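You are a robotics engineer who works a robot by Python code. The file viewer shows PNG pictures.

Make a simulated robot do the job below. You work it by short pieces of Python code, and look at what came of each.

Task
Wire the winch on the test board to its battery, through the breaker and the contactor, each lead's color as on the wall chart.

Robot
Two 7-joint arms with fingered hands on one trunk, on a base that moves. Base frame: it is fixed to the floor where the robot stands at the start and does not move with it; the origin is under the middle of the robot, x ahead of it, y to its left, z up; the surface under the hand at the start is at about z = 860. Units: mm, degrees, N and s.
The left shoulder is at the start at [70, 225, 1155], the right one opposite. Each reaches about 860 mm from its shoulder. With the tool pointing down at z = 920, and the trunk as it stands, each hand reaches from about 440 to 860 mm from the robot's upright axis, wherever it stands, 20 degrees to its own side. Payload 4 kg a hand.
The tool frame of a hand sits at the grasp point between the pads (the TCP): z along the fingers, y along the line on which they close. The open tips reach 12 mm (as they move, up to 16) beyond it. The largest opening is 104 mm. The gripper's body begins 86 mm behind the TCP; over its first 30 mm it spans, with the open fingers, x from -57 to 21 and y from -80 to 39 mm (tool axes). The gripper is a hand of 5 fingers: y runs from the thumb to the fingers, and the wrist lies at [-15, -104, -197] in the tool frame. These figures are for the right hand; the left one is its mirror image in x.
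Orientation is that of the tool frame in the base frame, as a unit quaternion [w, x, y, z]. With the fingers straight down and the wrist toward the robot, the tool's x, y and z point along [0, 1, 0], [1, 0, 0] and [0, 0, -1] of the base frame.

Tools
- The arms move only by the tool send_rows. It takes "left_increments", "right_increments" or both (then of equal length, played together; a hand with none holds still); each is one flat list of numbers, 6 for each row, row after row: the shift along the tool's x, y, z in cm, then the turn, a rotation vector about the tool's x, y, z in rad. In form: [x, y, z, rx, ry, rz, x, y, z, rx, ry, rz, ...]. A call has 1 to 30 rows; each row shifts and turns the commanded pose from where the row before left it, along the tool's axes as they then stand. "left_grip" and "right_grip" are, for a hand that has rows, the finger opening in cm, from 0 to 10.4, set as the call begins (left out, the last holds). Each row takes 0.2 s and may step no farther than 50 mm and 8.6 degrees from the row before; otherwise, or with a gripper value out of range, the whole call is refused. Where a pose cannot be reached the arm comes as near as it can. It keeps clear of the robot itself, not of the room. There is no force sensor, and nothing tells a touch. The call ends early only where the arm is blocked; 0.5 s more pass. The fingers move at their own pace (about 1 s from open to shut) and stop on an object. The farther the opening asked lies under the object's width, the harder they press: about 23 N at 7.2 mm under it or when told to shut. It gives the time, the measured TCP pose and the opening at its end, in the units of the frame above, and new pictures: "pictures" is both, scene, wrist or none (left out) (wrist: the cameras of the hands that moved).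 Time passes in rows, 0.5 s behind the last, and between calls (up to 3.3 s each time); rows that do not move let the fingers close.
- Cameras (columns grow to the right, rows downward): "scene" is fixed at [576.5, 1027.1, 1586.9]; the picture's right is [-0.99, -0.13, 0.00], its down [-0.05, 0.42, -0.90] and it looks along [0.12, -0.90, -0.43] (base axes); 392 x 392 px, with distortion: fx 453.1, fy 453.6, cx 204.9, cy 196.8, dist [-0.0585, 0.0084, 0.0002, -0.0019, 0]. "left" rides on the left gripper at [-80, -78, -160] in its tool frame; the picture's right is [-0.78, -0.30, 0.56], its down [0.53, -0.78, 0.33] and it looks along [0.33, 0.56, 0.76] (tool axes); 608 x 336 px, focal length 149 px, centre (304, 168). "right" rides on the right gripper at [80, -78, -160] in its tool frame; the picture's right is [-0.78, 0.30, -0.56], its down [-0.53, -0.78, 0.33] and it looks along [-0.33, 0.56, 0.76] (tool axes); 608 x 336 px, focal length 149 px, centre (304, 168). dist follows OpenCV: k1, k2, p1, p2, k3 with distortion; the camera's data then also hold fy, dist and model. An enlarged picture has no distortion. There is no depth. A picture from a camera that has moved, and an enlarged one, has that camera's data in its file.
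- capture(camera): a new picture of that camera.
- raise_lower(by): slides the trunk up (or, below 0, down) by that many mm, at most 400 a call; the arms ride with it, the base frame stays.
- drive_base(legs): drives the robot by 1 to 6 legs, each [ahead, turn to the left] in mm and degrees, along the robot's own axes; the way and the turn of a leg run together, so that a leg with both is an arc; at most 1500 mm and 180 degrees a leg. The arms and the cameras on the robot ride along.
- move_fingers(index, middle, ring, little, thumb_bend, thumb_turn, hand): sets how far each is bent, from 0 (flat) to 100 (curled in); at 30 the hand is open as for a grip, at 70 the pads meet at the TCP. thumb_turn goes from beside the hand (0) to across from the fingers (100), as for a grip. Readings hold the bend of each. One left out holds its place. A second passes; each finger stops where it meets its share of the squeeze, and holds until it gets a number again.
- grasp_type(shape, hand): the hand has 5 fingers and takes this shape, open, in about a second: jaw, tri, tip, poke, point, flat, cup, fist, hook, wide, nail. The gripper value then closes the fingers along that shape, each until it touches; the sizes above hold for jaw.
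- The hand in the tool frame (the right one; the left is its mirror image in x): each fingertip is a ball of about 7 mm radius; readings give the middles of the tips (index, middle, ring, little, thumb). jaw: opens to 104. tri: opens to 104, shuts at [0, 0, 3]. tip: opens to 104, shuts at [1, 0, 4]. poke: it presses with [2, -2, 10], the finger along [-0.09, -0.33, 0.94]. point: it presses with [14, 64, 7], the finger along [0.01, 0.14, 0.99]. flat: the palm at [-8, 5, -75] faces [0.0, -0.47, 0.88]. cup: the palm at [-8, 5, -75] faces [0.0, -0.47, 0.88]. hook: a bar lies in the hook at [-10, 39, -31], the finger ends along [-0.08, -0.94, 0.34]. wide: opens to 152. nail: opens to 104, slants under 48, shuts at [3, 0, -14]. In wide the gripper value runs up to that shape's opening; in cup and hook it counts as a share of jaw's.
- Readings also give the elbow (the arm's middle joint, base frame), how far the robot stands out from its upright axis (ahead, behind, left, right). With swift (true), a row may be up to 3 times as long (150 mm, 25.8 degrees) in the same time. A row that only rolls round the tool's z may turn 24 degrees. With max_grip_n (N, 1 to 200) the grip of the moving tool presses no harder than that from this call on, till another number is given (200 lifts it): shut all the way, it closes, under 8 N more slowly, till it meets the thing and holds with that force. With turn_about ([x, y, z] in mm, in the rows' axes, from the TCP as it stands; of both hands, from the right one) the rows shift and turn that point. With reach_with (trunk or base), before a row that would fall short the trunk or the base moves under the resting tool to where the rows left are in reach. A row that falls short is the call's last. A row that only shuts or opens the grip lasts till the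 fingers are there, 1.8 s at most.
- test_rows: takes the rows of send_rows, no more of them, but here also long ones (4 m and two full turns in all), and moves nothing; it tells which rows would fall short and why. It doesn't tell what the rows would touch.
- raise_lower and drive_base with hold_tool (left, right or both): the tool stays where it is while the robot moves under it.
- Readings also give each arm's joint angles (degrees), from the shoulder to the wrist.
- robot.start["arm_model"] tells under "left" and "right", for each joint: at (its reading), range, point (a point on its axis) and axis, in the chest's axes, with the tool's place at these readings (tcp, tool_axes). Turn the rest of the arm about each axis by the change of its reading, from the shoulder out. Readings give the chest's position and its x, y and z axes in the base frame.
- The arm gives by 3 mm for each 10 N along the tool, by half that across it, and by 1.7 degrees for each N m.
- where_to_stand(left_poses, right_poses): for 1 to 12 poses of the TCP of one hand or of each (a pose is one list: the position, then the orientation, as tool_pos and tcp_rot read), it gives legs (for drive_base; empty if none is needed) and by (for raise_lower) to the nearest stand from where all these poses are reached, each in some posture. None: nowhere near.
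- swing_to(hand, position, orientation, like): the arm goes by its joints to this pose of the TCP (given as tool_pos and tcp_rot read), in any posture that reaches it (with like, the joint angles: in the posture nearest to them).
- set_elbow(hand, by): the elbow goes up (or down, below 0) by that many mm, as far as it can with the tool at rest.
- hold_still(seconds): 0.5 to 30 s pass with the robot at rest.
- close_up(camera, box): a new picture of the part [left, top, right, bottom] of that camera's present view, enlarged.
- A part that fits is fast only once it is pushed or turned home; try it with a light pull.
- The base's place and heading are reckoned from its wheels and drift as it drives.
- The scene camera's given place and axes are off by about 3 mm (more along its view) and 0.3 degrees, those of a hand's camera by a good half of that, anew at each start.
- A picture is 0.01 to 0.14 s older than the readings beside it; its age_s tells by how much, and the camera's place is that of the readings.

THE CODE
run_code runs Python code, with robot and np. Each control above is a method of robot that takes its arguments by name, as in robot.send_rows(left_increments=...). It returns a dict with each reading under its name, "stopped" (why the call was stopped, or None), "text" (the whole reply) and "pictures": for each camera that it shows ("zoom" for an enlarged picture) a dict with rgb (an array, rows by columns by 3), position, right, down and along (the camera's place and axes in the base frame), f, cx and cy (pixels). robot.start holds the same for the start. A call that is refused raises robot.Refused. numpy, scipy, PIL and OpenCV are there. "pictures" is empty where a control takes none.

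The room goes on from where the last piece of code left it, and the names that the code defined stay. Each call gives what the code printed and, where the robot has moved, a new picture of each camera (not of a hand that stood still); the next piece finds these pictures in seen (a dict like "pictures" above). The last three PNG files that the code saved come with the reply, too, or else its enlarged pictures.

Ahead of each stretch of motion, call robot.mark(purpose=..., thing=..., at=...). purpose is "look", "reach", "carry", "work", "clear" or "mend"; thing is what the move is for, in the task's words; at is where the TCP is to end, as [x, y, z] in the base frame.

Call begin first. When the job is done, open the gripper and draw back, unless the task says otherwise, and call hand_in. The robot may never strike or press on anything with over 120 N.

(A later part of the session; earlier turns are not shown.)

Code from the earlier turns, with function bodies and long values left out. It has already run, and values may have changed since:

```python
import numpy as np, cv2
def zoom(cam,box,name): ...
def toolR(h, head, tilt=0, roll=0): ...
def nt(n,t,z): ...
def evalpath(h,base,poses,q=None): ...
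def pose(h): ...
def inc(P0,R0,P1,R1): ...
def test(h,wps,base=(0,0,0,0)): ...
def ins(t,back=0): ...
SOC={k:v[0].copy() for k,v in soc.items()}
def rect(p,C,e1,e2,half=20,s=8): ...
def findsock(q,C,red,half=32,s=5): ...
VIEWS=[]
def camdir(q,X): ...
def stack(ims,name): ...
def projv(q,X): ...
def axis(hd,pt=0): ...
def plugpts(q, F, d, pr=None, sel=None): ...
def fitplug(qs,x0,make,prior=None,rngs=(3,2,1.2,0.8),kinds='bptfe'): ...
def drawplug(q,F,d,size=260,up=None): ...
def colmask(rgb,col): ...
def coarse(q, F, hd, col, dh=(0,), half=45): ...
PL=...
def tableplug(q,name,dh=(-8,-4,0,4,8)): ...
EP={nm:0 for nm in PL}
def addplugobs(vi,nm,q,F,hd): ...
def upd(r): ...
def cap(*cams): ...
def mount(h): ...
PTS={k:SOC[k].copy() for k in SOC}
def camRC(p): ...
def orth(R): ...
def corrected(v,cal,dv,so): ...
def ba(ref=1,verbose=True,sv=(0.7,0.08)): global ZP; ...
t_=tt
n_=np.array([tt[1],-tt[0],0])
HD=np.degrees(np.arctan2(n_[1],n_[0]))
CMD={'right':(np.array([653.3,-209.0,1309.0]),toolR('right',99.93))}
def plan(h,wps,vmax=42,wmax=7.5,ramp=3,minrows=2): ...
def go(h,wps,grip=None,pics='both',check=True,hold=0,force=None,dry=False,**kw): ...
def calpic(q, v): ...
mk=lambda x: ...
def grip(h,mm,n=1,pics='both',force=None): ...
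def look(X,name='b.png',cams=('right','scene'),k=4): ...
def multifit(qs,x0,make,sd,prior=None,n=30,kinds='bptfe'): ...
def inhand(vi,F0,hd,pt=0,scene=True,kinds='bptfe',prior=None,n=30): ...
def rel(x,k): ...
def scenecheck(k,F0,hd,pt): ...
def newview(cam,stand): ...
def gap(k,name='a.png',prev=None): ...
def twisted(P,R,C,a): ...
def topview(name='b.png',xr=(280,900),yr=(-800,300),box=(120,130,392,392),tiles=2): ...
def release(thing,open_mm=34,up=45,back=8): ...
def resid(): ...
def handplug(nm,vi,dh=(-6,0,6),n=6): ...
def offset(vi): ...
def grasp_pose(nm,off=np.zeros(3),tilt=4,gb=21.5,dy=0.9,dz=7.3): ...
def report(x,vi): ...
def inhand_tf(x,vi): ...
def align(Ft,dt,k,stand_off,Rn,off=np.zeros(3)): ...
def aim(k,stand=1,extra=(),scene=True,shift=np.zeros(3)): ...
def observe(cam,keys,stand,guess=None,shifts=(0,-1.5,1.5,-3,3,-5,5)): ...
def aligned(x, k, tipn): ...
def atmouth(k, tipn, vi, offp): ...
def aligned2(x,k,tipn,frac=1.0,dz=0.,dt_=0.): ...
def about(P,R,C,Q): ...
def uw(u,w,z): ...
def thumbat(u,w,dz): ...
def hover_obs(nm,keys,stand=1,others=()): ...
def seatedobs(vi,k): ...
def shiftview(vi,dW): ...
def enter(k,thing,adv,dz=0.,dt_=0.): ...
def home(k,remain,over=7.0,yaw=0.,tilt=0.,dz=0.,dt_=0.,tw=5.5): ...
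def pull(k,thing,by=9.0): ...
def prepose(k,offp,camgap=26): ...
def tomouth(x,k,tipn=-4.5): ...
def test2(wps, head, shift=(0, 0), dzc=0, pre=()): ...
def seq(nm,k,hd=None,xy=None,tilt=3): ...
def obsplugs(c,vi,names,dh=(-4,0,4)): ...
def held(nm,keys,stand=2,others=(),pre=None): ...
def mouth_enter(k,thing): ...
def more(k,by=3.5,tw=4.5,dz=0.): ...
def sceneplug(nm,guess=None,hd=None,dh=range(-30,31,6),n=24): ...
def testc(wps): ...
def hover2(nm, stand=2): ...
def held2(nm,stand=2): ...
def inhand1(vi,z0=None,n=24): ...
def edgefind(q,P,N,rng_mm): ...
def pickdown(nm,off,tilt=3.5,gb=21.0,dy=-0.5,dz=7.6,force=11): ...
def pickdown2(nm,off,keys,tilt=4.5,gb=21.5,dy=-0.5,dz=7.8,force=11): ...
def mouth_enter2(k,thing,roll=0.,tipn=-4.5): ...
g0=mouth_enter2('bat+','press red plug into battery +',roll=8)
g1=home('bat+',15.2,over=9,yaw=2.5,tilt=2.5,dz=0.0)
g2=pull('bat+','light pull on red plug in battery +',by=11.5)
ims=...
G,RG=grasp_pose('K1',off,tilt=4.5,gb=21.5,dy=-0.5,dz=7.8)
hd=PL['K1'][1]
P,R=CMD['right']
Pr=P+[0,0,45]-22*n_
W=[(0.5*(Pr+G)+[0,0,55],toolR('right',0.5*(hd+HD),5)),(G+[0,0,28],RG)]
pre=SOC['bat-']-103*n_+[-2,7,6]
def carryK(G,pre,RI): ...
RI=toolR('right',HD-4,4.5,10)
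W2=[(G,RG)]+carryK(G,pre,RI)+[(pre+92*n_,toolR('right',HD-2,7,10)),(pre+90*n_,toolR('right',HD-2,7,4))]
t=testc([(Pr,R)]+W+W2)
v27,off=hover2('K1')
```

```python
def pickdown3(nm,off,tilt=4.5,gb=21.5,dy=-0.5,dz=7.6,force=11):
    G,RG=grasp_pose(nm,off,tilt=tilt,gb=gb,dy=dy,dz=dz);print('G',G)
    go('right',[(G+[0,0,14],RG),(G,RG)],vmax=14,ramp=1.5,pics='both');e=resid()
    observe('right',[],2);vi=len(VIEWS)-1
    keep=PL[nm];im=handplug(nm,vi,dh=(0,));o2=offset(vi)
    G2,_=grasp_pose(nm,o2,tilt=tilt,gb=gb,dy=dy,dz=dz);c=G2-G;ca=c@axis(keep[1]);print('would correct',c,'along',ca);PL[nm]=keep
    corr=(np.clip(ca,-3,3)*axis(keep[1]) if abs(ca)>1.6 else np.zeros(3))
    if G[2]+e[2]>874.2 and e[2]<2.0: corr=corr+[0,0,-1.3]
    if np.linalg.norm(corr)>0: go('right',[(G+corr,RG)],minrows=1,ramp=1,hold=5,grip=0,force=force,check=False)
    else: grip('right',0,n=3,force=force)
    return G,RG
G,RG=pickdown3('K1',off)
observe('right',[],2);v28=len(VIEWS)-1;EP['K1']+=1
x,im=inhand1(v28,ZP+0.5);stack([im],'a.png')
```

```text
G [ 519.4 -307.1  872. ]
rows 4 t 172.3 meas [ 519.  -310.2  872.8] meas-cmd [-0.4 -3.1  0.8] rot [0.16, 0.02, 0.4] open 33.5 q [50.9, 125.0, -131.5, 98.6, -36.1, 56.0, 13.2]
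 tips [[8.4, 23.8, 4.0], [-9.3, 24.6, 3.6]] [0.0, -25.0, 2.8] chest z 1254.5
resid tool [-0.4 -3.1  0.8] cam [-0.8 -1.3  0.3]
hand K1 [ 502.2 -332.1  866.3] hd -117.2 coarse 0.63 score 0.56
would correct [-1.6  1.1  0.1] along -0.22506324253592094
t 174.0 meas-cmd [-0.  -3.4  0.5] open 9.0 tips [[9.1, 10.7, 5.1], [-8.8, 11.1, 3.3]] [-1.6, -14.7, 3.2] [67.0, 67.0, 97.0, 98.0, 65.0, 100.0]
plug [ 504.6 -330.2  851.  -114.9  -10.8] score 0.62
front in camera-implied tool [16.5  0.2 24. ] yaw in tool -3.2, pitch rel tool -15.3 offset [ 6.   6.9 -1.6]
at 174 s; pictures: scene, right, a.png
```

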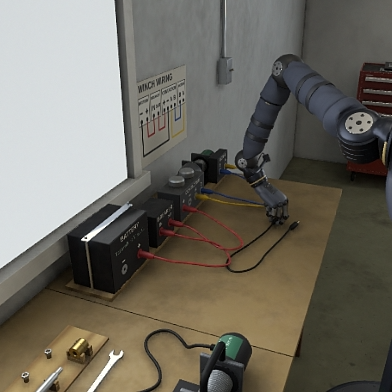

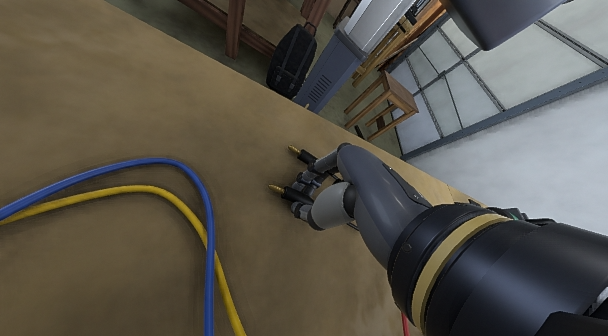

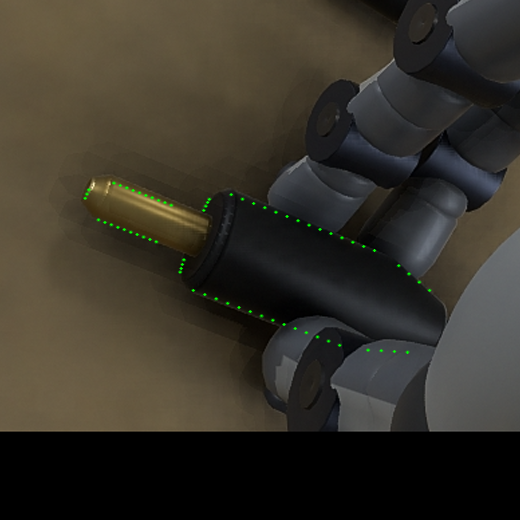

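```python
COL=None
Ft=np.array([21.5,-4.8,8.8]);dt=np.array([1,-0.1,0.06]);dt/=np.linalg.norm(dt)
so=68.
pre,RI=align(Ft,dt,'bat-',so,toolR('right',HD,3,10),off=np.array([-1.8,7.5,-1.8]));print(pre)
P,R=CMD['right']
robot.mark(purpose='carry',thing='black lead to battery -',at=[float(a) for a in pre+(so+20)*n_])
r=go('right',carryK(P,pre,RI),vmax=40,wmax=8);resid()
x,v29=aim('bat-',stand=2,extra=[]);topview()
```

```text
[796.5 120.8 918.7]
rows 19 t 178.5 meas [795.  119.6 918.1] meas-cmd [-1.5 -1.2 -0.6] rot [-0.09, 0.12, -0.15] open 9.0 q [47.2, 66.3, -52.0, 77.0, -108.6, 111.2, -2.9]
 tips [[9.9, 8.9, 3.9], [-8.6, 11.2, 4.0]] [0.2, -15.8, 3.0] chest z 1255.9
resid tool [-1.5 -1.2 -0.6] cam [-3.1 -0.9 -1.7]
right bat- sh -1.5 off(t,z)=-0.1 0.1 sc 0.93 r 13.39 res 0.07 OK
plug F [820.9 113.5 912.3] hd -12.6 pitch -1.0 med 0.14 score 0.66
front in camera-implied tool [20.5 -7.9  8.5] yaw in tool -6.9, pitch rel tool -4.7 offset [-1.8  8.7  0.3]
tip rel socket n,t,z: -68.2 2.3 -1.7   yaw 1.4 pitch -1.0
at 178 s; pictures: scene, right, a.png, b.png
```

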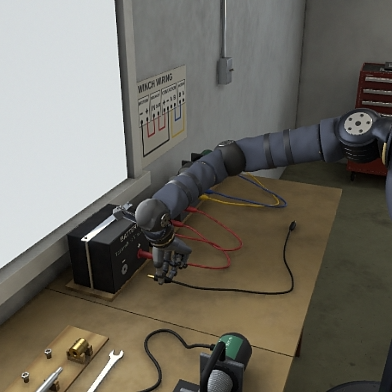

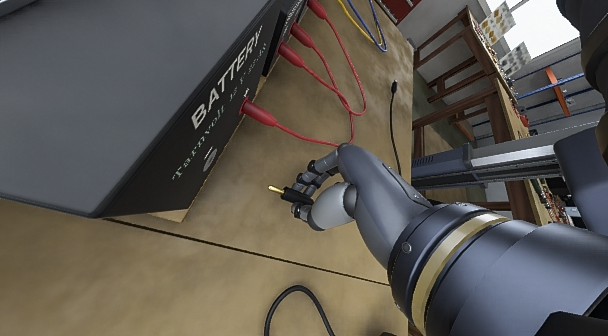

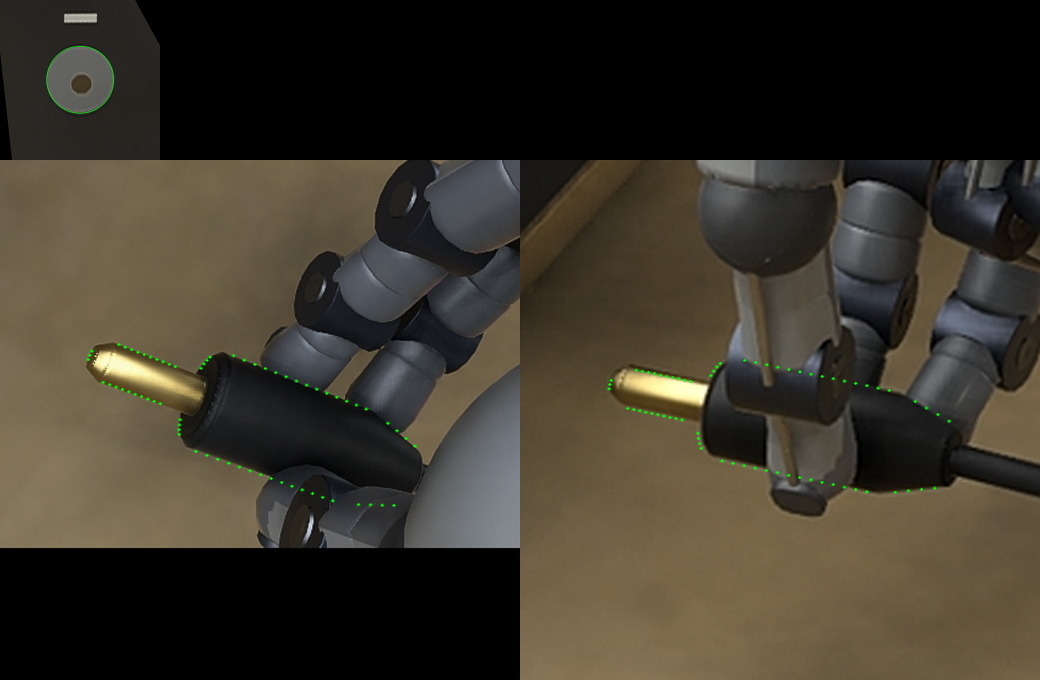

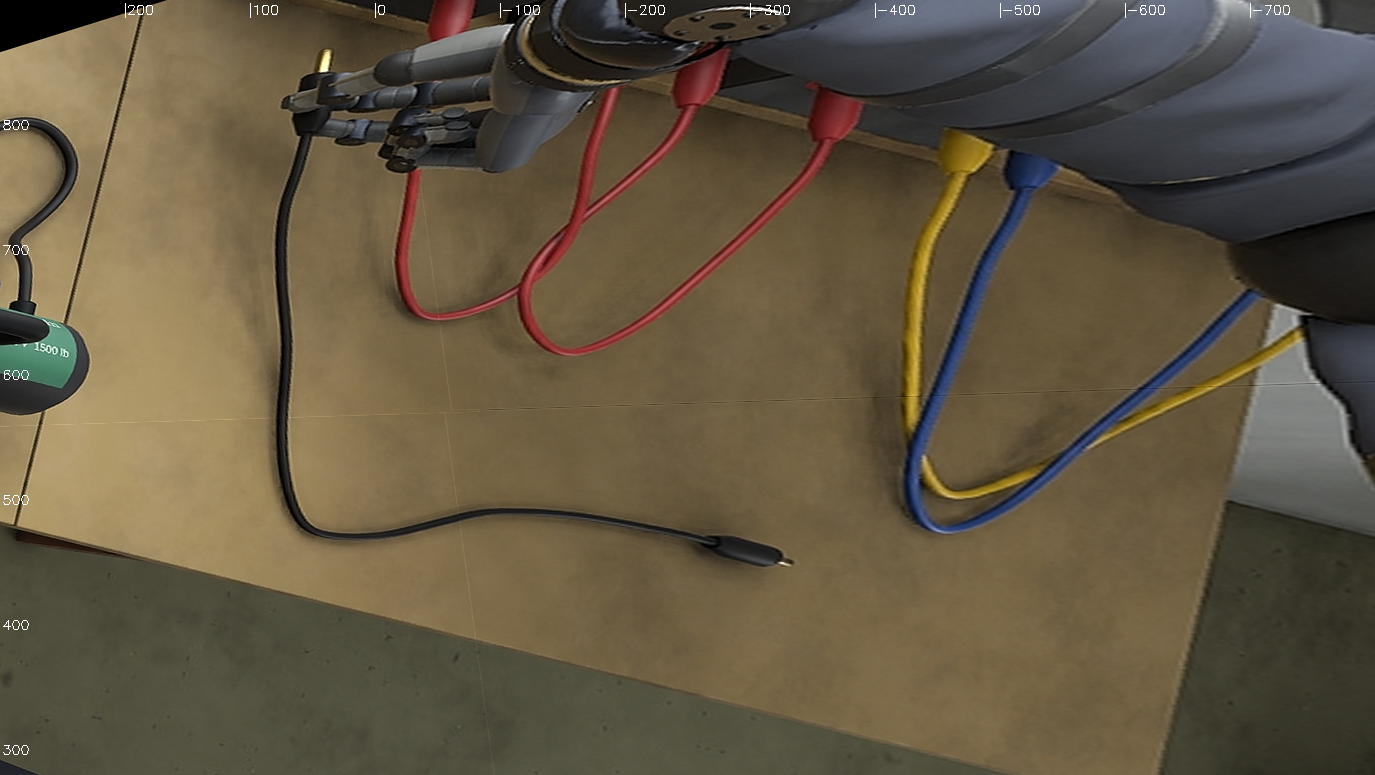

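```python
Ft,dt=inhand_tf(x,v29);OFFK=offset(v29)
g0=mouth_enter2('bat-','press black plug into battery -',roll=0)
```

```text
rows 5 t 179.7 meas [857.4 103.1 918.5] meas-cmd [-0.5 -1.1 -1.1] rot [0.15, 0.16, 0.37] open 6.6 q [52.7, 63.4, -53.6, 61.1, -114.8, 109.5, -15.0]
 tips [[10.4, 9.0, 4.7], [-8.6, 11.2, 4.0]] [0.2, -15.8, 3.0] chest z 1255.9
resid tool [-0.5 -1.1 -1.1] cam [-2.3 -0.5 -0.5]
scene: shift along n -0.7, across 0.7 (dir [-0.63, 0.78]), pitch -0.1 score 0.66 | tip rel socket n -5.2 across 0.6
across 0.6337231154319956
rows 4 t 181.0 meas [866.6 104.3 918. ] meas-cmd [-2.3  2.6 -1.1] rot [0.02, 0.08, 0.25] open 6.6 q [54.2, 62.0, -54.2, 57.2, -116.3, 109.0, -17.4]
 tips [[10.4, 9.0, 4.7], [-8.6, 11.2, 4.0]] [1.0, -14.1, 3.1] chest z 1255.1
at 181 s; pictures: scene, right, a.png
```

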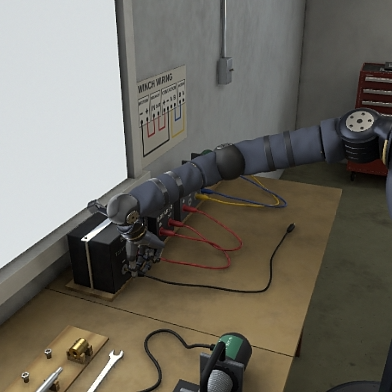

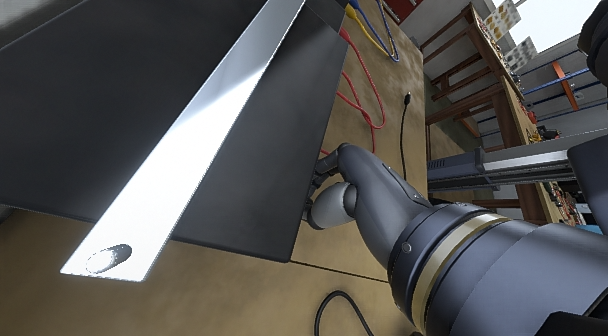

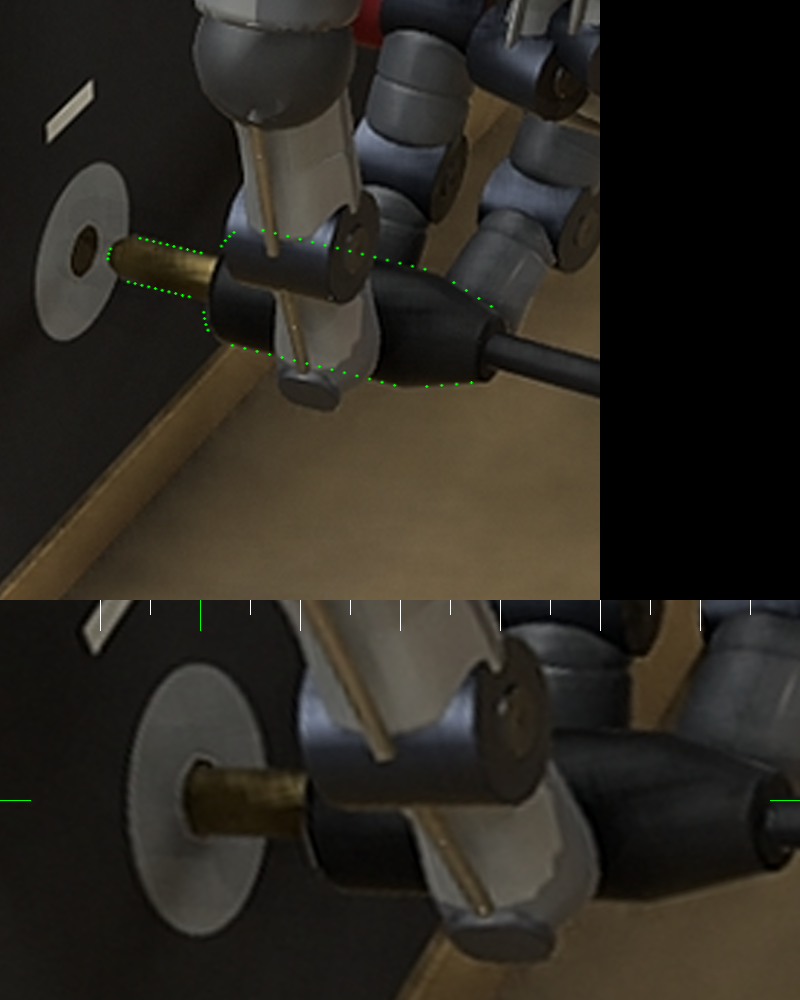

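```python
g1=home('bat-',14.6,over=9,yaw=4,tilt=2,dz=0.4,dt_=-1.3,tw=5);stack([g0,g1],'a.png')
```

```text
rows 8 t 183.1 meas [884.4  96.2 919.2] meas-cmd [-7.3  1.6 -0.3] rot [-0.07, 0.48, 0.51] open 6.9 q [55.3, 62.0, -55.6, 54.9, -119.3, 106.4, -23.1]
 tips [[8.4, 9.0, 3.7], [-9.6, 11.2, 3.4]] [-3.2, -13.2, 2.7] chest z 1256.8
at 183 s; pictures: scene, right, a.png
```

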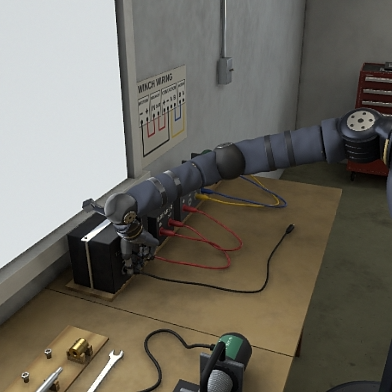

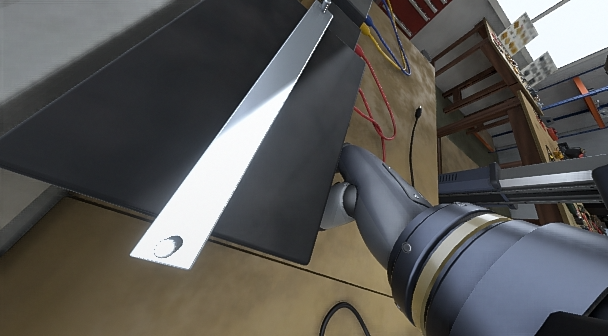

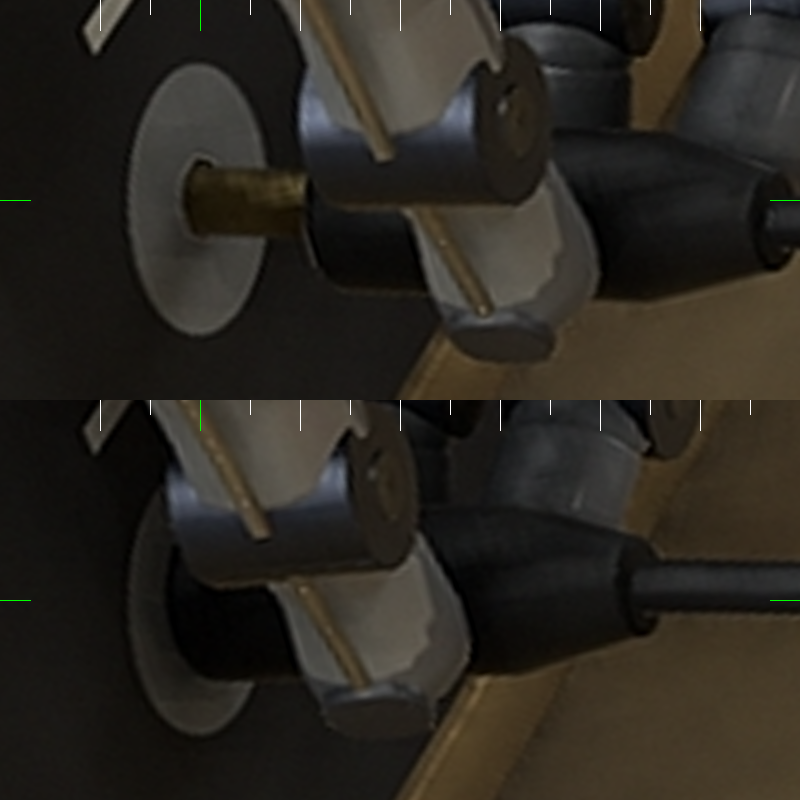

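```python
g2=pull('bat-','light pull on black plug in battery -',by=11);topview()
COL='K';EP['K2']+=1
stack([g1,g2,sceneplug('K2',[460,-290],-100,dh=range(-18,19,6),n=16)],'a.png')
```

```text
rows 4 t 184.1 meas [882.8  97.5 919. ] meas-cmd [ 1.8  0.2 -0.5] rot [0.08, -0.21, 0.13] open 6.8 q [54.3, 63.0, -55.2, 57.9, -118.8, 106.5, -20.9]
 tips [[8.4, 9.0, 3.7], [-7.8, 11.1, 3.0]] [-2.3, -15.6, 3.4] chest z 1256.6
K2 [ 462.9 -282.2  866.3] hd -113.0 coarse 0.77 score 0.70
at 184 s; pictures: scene, left, b.png, a.png
```

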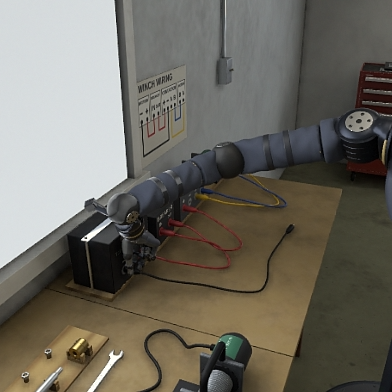

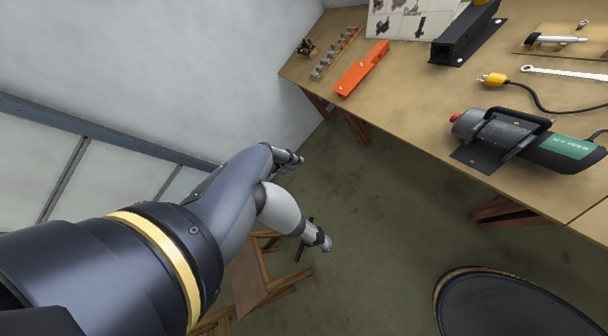

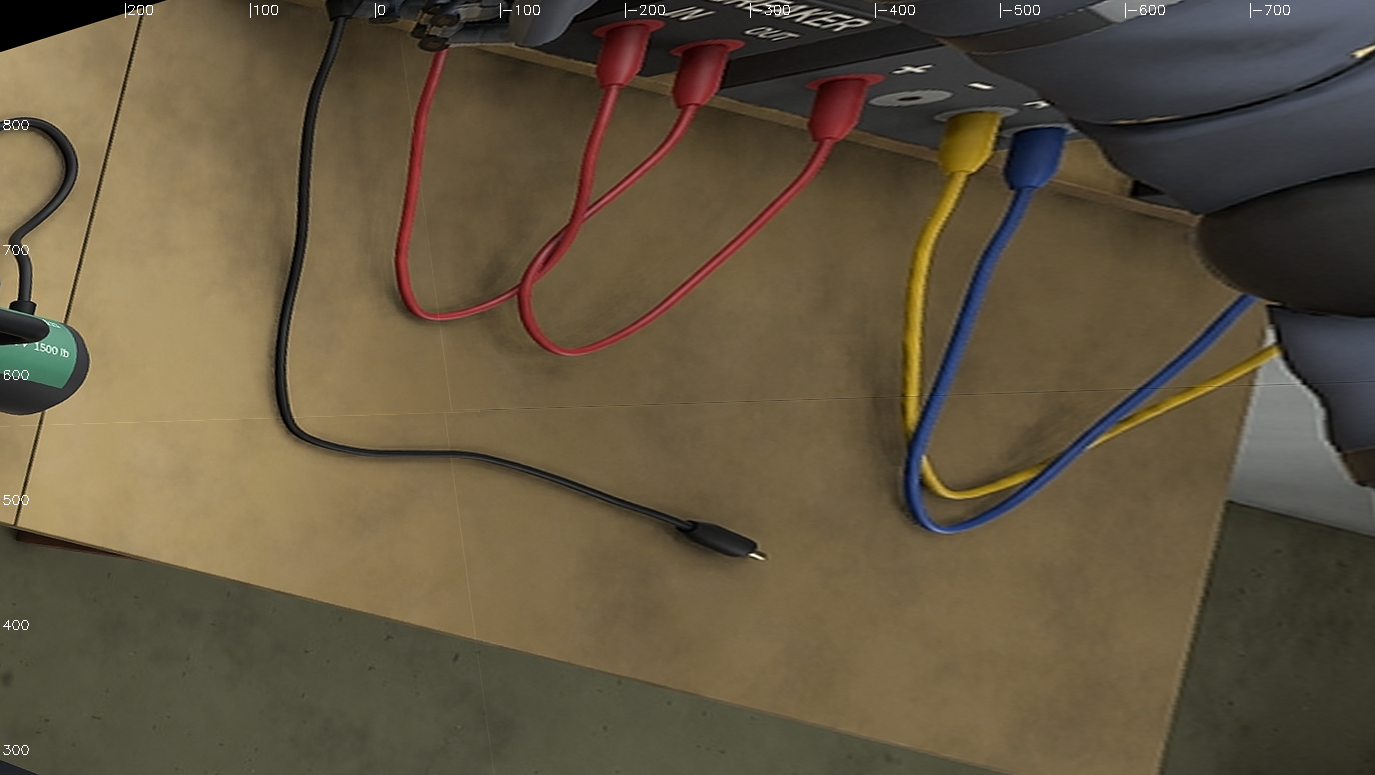

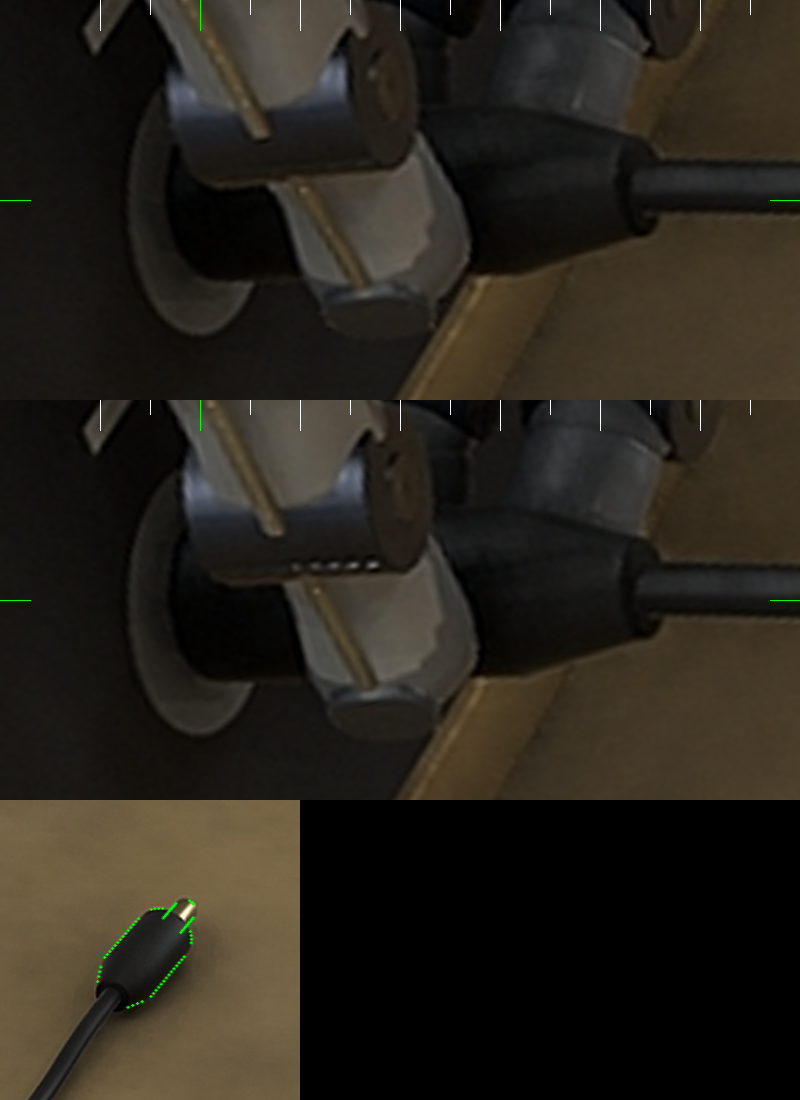

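```python
off=np.array([7.,6.5,-1.8]);G,RG=grasp_pose('K2',off,tilt=4,gb=21.5,dy=-0.5,dz=7.6);hd=PL['K2'][1]
P,R=CMD['right'];Pr=P+[0,0,45]-22*n_
W=[(0.5*(Pr+G)+[0,0,60],toolR('right',0.5*(hd+HD),5,3)),(G+[0,0,28],RG)]
pre=SOC['c-']-103*n_+[-1,7,6]
W2=[(G,RG),(G+[10,-3,45],RG),(np.array([590,-285,950.]),toolR('right',-62,4)),(pre,toolR('right',HD-6,4)),(pre+92*n_,toolR('right',HD-2,6))]
t=testc([(Pr,R)]+W+W2);print(t);assert 'every' in t
release('black plug in battery -',open_mm=36,back=22)
robot.mark(purpose='reach',thing="black lead's second plug",at=[float(a) for a in G])
r=go('right',W,vmax=44,wmax=8.2);resid()
stack([gap('bat-'),gap('bat+')],'b.png')
v30,off=hover2('K2')
```

```text
every row is in reach
released t 186.7 open 36.2 [-2.8  0.7 -0.1]
rows 16 t 190.3 meas [ 477.5 -258.8  899.2] meas-cmd [-0.3 -3.1 -0.9] rot [0.03, 0.01, 0.18] open 36.2 q [47.3, 131.9, -124.9, 116.2, -48.3, 51.3, 23.9]
 tips [[8.1, 24.7, 3.0], [-8.7, 25.3, 3.6]] [-0.2, -26.4, 3.6] chest z 1254.6
resid tool [-0.3 -3.1 -0.9] cam [-1.5 -2.8 -1.8]
K2 [ 463.  -281.4  866.3] hd -112.9 coarse 0.65 score 0.58
hand K2 [ 463.6 -282.3  866.3] hd -112.4 coarse 0.71 score 0.68
hand - scene [ 0.6 -0.9  0. ] 0.4315497071491876
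offset [6.3 8.1 0.3]
at 190 s; pictures: scene, right, b.png, a.png
```

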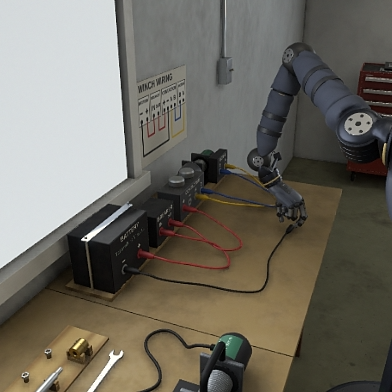

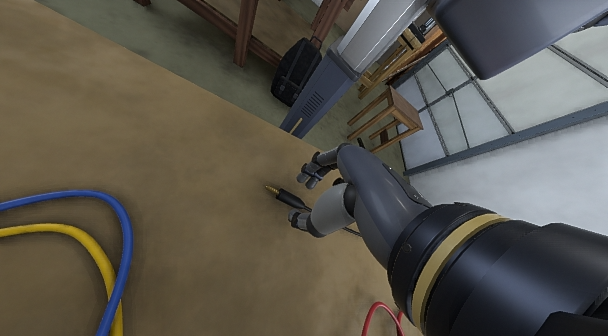

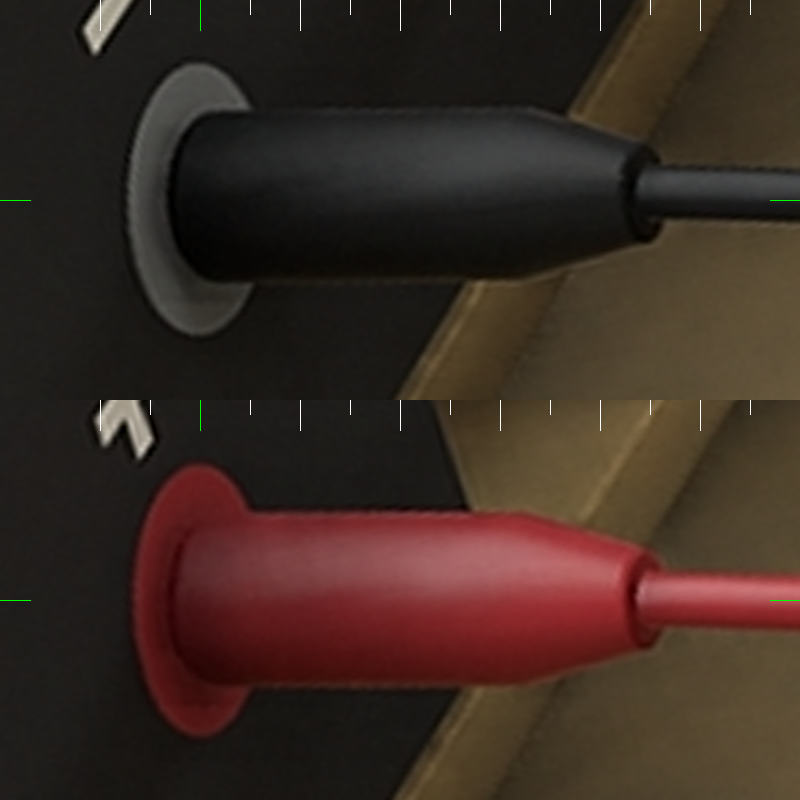

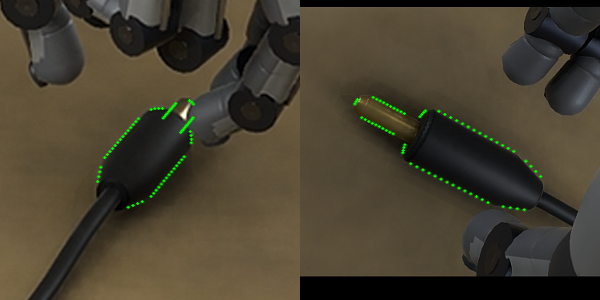

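```python
G,RG=pickdown3('K2',off,tilt=4)
print(pose('right'))
```

```text
G [ 477.6 -254.2  874.2]
rows 4 t 191.6 meas [ 478.8 -256.3  875.2] meas-cmd [ 1.2 -2.1  1. ] rot [-0.02, 0.13, 0.17] open 36.2 q [49.4, 127.3, -128.3, 113.9, -48.2, 48.3, 24.0]
 tips [[8.1, 24.7, 3.0], [-8.7, 25.3, 3.6]] [-0.2, -26.4, 3.6] chest z 1254.6
resid tool [ 1.2 -2.1  1. ] cam [-0.2 -0.3  0.9]
hand K2 [ 462.5 -281.2  866.3] hd -112.5 coarse 0.59 score 0.72
would correct [-2.4 -1.3 -2.7] along 2.1410519312491143
rows 6 t 193.3 meas [ 476.5 -257.7  874.2] meas-cmd [-0.3 -1.5  1.3] rot [-0.02, 0.13, 0.17] open 13.0 q [49.6, 127.3, -128.9, 113.7, -48.1, 48.1, 23.6]
 tips [[8.6, 11.1, 3.8], [-8.2, 12.3, 3.2]] [0.2, -13.7, 1.5] chest z 1254.5
(array([ 476.5, -257.7,  874.2]), array([[-0.4, -0.9, -0. ],
       [-0.9,  0.4, -0.1],
       [ 0.1,  0. , -1. ]]))
at 193 s; pictures: scene, right, 756_zoom.png
```

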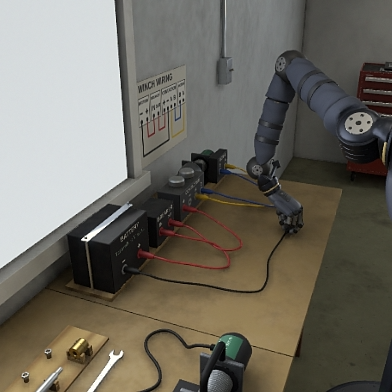

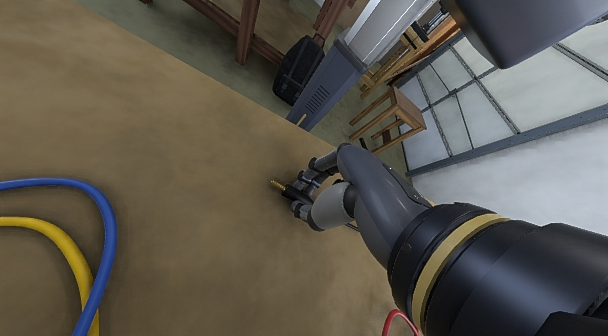

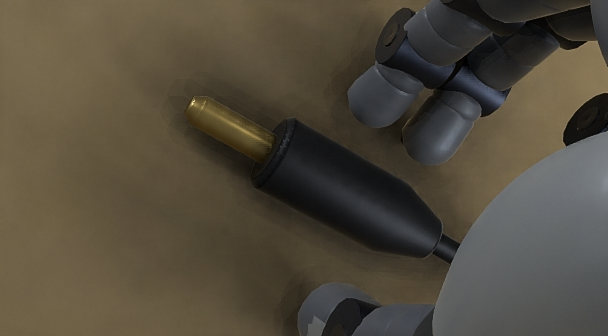

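```python
r=robot.close_up(camera='right',box=[255,160,335,215])
print(r.get('right_opening'), r.get('right_fingertips', None))
print([k for k in r.keys()])
```

```text
None None
['stopped', 'text', '6.11 times; it has an f, cx and cy of its own', 'pictures']
at 193 s; pictures: 759_zoom.png
```

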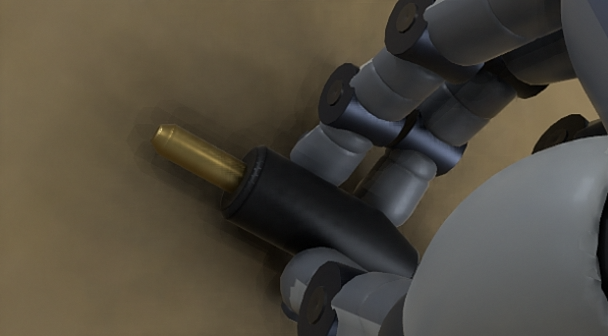

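```python
COL=None; Ft=np.array([21.5,-5.5,8.8]); dt=unit([1,-0.1,0.06])
pre,RI,so=prepose('c-',[-0.8,7.5,-1.8],camgap=30)
P,R=CMD['right']
W=[(P+[10,-3,45],toolR('right',-109,4)),(np.array([590,-285,950.]),toolR('right',-62,4)),(pre-12*n_+[0,0,12],RI),(pre,RI)]
robot.mark(purpose='carry',thing="black lead's second plug to contactor -",at=[float(a) for a in pre])
go('right',W,vmax=32,wmax=8)
x,vi=aim('c-',stand=2)
```

```text
Traceback (most recent call last):
  File "code114", line 1, in <module>
    COL=None; Ft=np.array([21.5,-5.5,8.8]); dt=unit([1,-0.1,0.06])
                                               ^^^^
NameError: name 'unit' is not defined
at 193 s; pictures: none, as the robot has not moved
```

```python
COL=None; Ft=np.array([21.5,-5.5,8.8]); dt=np.array([1,-0.1,0.06]);dt/=np.linalg.norm(dt)
pre,RI,so=prepose('c-',[-0.8,7.5,-1.8],camgap=30)
P,R=CMD['right']
W=[(P+[10,-3,45],toolR('right',-109,4)),(np.array([590,-285,950.]),toolR('right',-62,4)),(pre-12*n_+[0,0,12],RI),(pre,RI)]
robot.mark(purpose='carry',thing="black lead's second plug to contactor -",at=[float(a) for a in pre])
go('right',W,vmax=32,wmax=8)
x,vi=aim('c-',stand=2)
```

```text
standoff 65 [ 697.4 -292.7  919.3]
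rows 16 t 197.1 meas [ 697.5 -294.5  919.4] meas-cmd [ 0.1 -1.8  0.1] rot [-0.02, -0.05, 0.3] open 9.5 q [33.0, 120.3, -96.1, 105.8, -95.5, 62.1, -17.5]
 tips [[8.6, 11.1, 3.8], [-8.3, 10.8, 4.4]] [0.4, -15.4, 2.3] chest z 1254.3
right c- sh 0.0 off(t,z)=1.3 0.2 sc 0.86 r 13.22 res 0.22 OK
plug F [ 719.  -302.4  914.9] hd -6.6 pitch 8.6 med 0.22 score 0.45
front in camera-implied tool [21.2 -5.8  7. ] yaw in tool -13.1, pitch rel tool 5.3 offset [ 0.6  7.9 -1.3]
tip rel socket n,t,z: -67.4 2.2 4.2   yaw 7.5 pitch 8.6
at 197 s; pictures: scene, right, a.png
```

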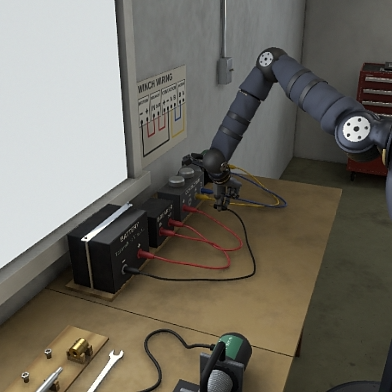

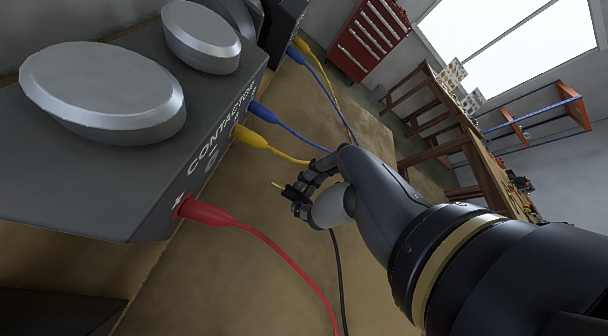

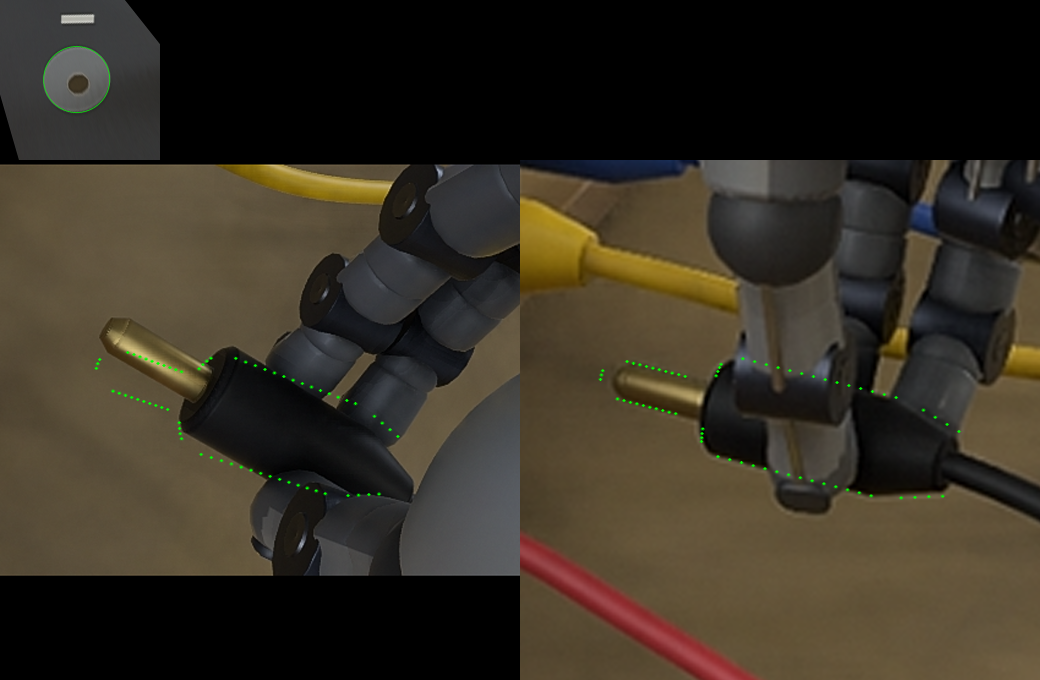

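```python
x_bad=x.copy();res=[]
for dt0,hd0,pt0 in [(-2,-15,8),(-3,-18,8),(-2,-13,10)]:
    F0=x_bad[:3]+dt0*t_
    xx,im=inhand(vi,F0,hd0,pt0,n=20);report(xx,vi);rel(xx,'c-');res.append((xx,im))
stack([r[1] for r in res],'a.png')
print(t_,n_)
```

```text
plug F [ 718.3 -305.7  912.8] hd -20.8 pitch 1.8 med 0.18 score 0.62
front in camera-implied tool [21.5 -2.5  9.1] yaw in tool 1.0, pitch rel tool -1.7 offset [ 0.6  7.9 -1.3]
tip rel socket n,t,z: -67.1 -6.1 -0.2   yaw -6.7 pitch 1.8
plug F [ 718.4 -305.7  912.9] hd -20.8 pitch 1.6 med 0.17 score 0.61
front in camera-implied tool [21.5 -2.5  9.1] yaw in tool 1.1, pitch rel tool -1.9 offset [ 0.6  7.9 -1.3]
tip rel socket n,t,z: -67.0 -6.1 -0.3   yaw -6.8 pitch 1.6
plug F [ 718.5 -305.6  913. ] hd -21.1 pitch 1.2 med 0.16 score 0.61
front in camera-implied tool [21.6 -2.6  9. ] yaw in tool 1.4, pitch rel tool -2.3 offset [ 0.6  7.9 -1.3]
tip rel socket n,t,z: -67.0 -6.1 -0.3   yaw -7.1 pitch 1.2
[0.2 1.  0. ] [ 1.  -0.2  0. ]
at 197 s; pictures: a.png
```

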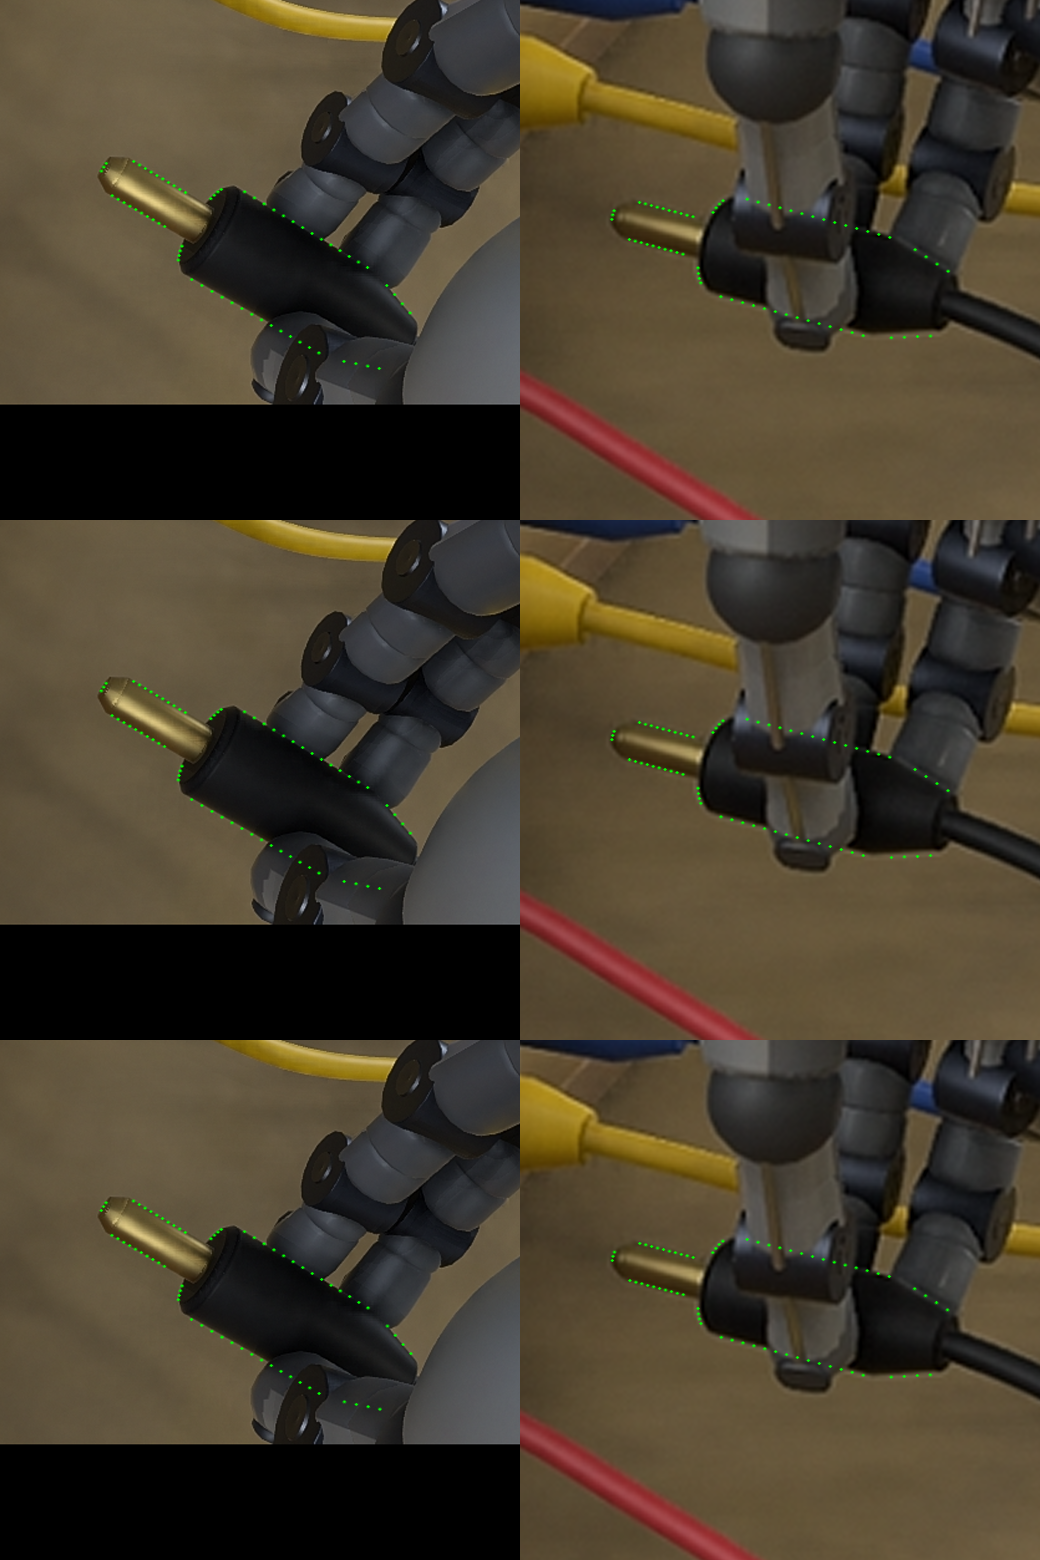

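```python
x=np.mean([r[0] for r in res],axis=0);x[4]-=0.3
Ft,dt=inhand_tf(x,vi); OFFK=offset(vi); print(Ft,dt,OFFK)
g0=mouth_enter2('c-','press black plug into contactor -')
```

```text
[21.5 -2.5  9.1] [1. 0. 0.] [ 0.6  7.9 -1.3]
rows 5 t 198.5 meas [ 756.7 -306.8  919.6] meas-cmd [-0.8  0.  -1. ] rot [-0.03, 0.39, 0.19] open 10.1 q [32.8, 116.1, -93.7, 93.3, -92.9, 62.2, -32.0]
 tips [[8.6, 11.1, 3.8], [-8.0, 11.6, 4.2]] [0.4, -15.4, 2.3] chest z 1254.7
resid tool [-0.8  0.  -1. ] cam [ 1.4 -1.   0.4]
scene: shift along n -1.4, across -1.0 (dir [-0.47, 0.88]), pitch -1.4 score 0.68 | tip rel socket n -5.9 across -1.4
across -1.449713266925508
at 198 s; pictures: scene, right, a.png
```

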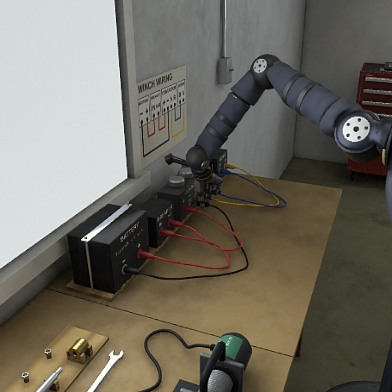

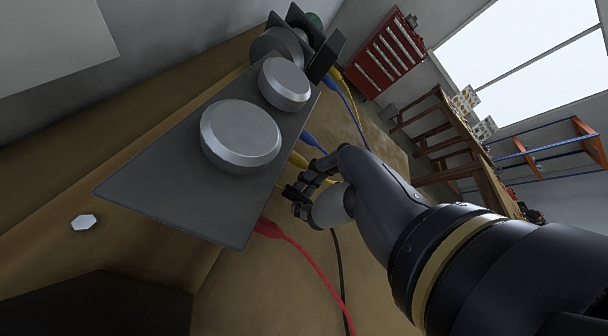

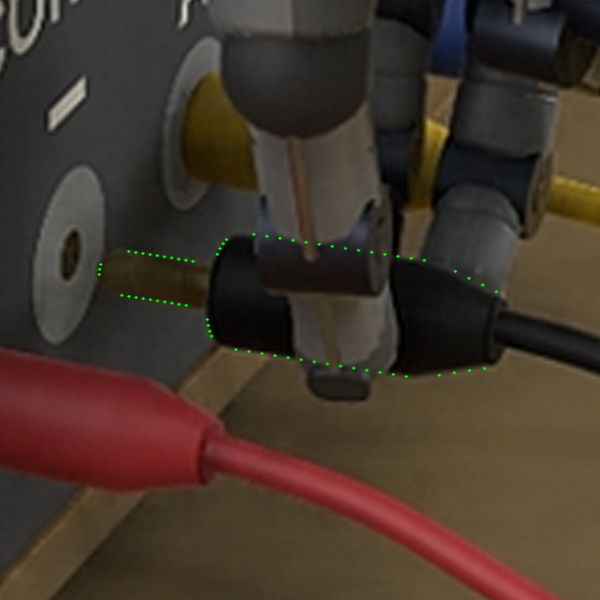

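```python
acr=-1.45
g0=enter('c-','press black plug into contactor -',10.5+1.4,dz=-0.7*acr,dt_=0.4*acr)
y,im=scenecheck('c-',SOC['c-']-14*n_,HD,0)
stack([g0,im],'a.png')
```

```text
rows 4 t 199.6 meas [ 769.3 -311.5  920.7] meas-cmd [ 0.4 -1.2 -0.9] rot [0.07, 0.26, 0.19] open 10.1 q [32.9, 115.1, -93.4, 90.5, -92.0, 62.4, -34.0]
 tips [[8.6, 11.1, 3.8], [-8.0, 11.6, 4.2]] [0.4, -15.4, 2.3] chest z 1255.2
scene: shift along n -1.4, across 0.6 (dir [-0.47, 0.88]), pitch -2.0 score 0.68 | tip rel socket n 4.6 across -0.0
at 200 s; pictures: scene, right, a.png
```

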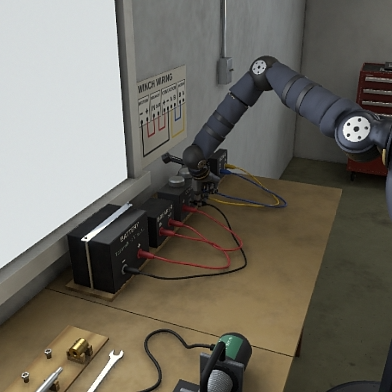

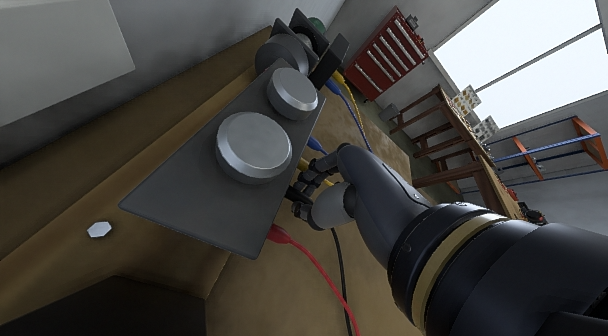

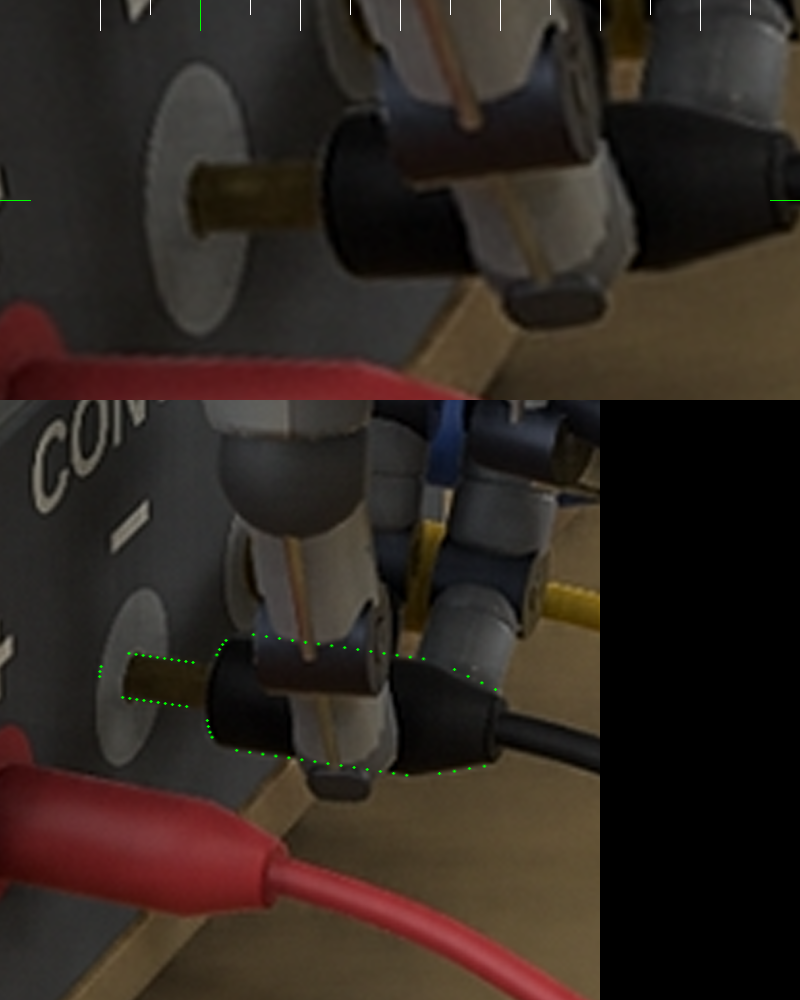

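```python
g1=home('c-',15.4,over=9,yaw=0,tilt=3,dz=-0.3)
stack([g0,g1],'a.png')
```

```text
rows 8 t 201.7 meas [ 782.8 -315.1  920.2] meas-cmd [-9.4  1.  -1.1] rot [-0.06, 0.61, -0.06] open 7.6 q [33.9, 113.5, -94.0, 87.7, -93.6, 62.0, -32.9]
 tips [[7.1, 9.3, 4.1], [-9.5, 9.5, 3.9]] [-6.0, -14.3, 2.5] chest z 1255.9
at 202 s; pictures: scene, right, a.png
```

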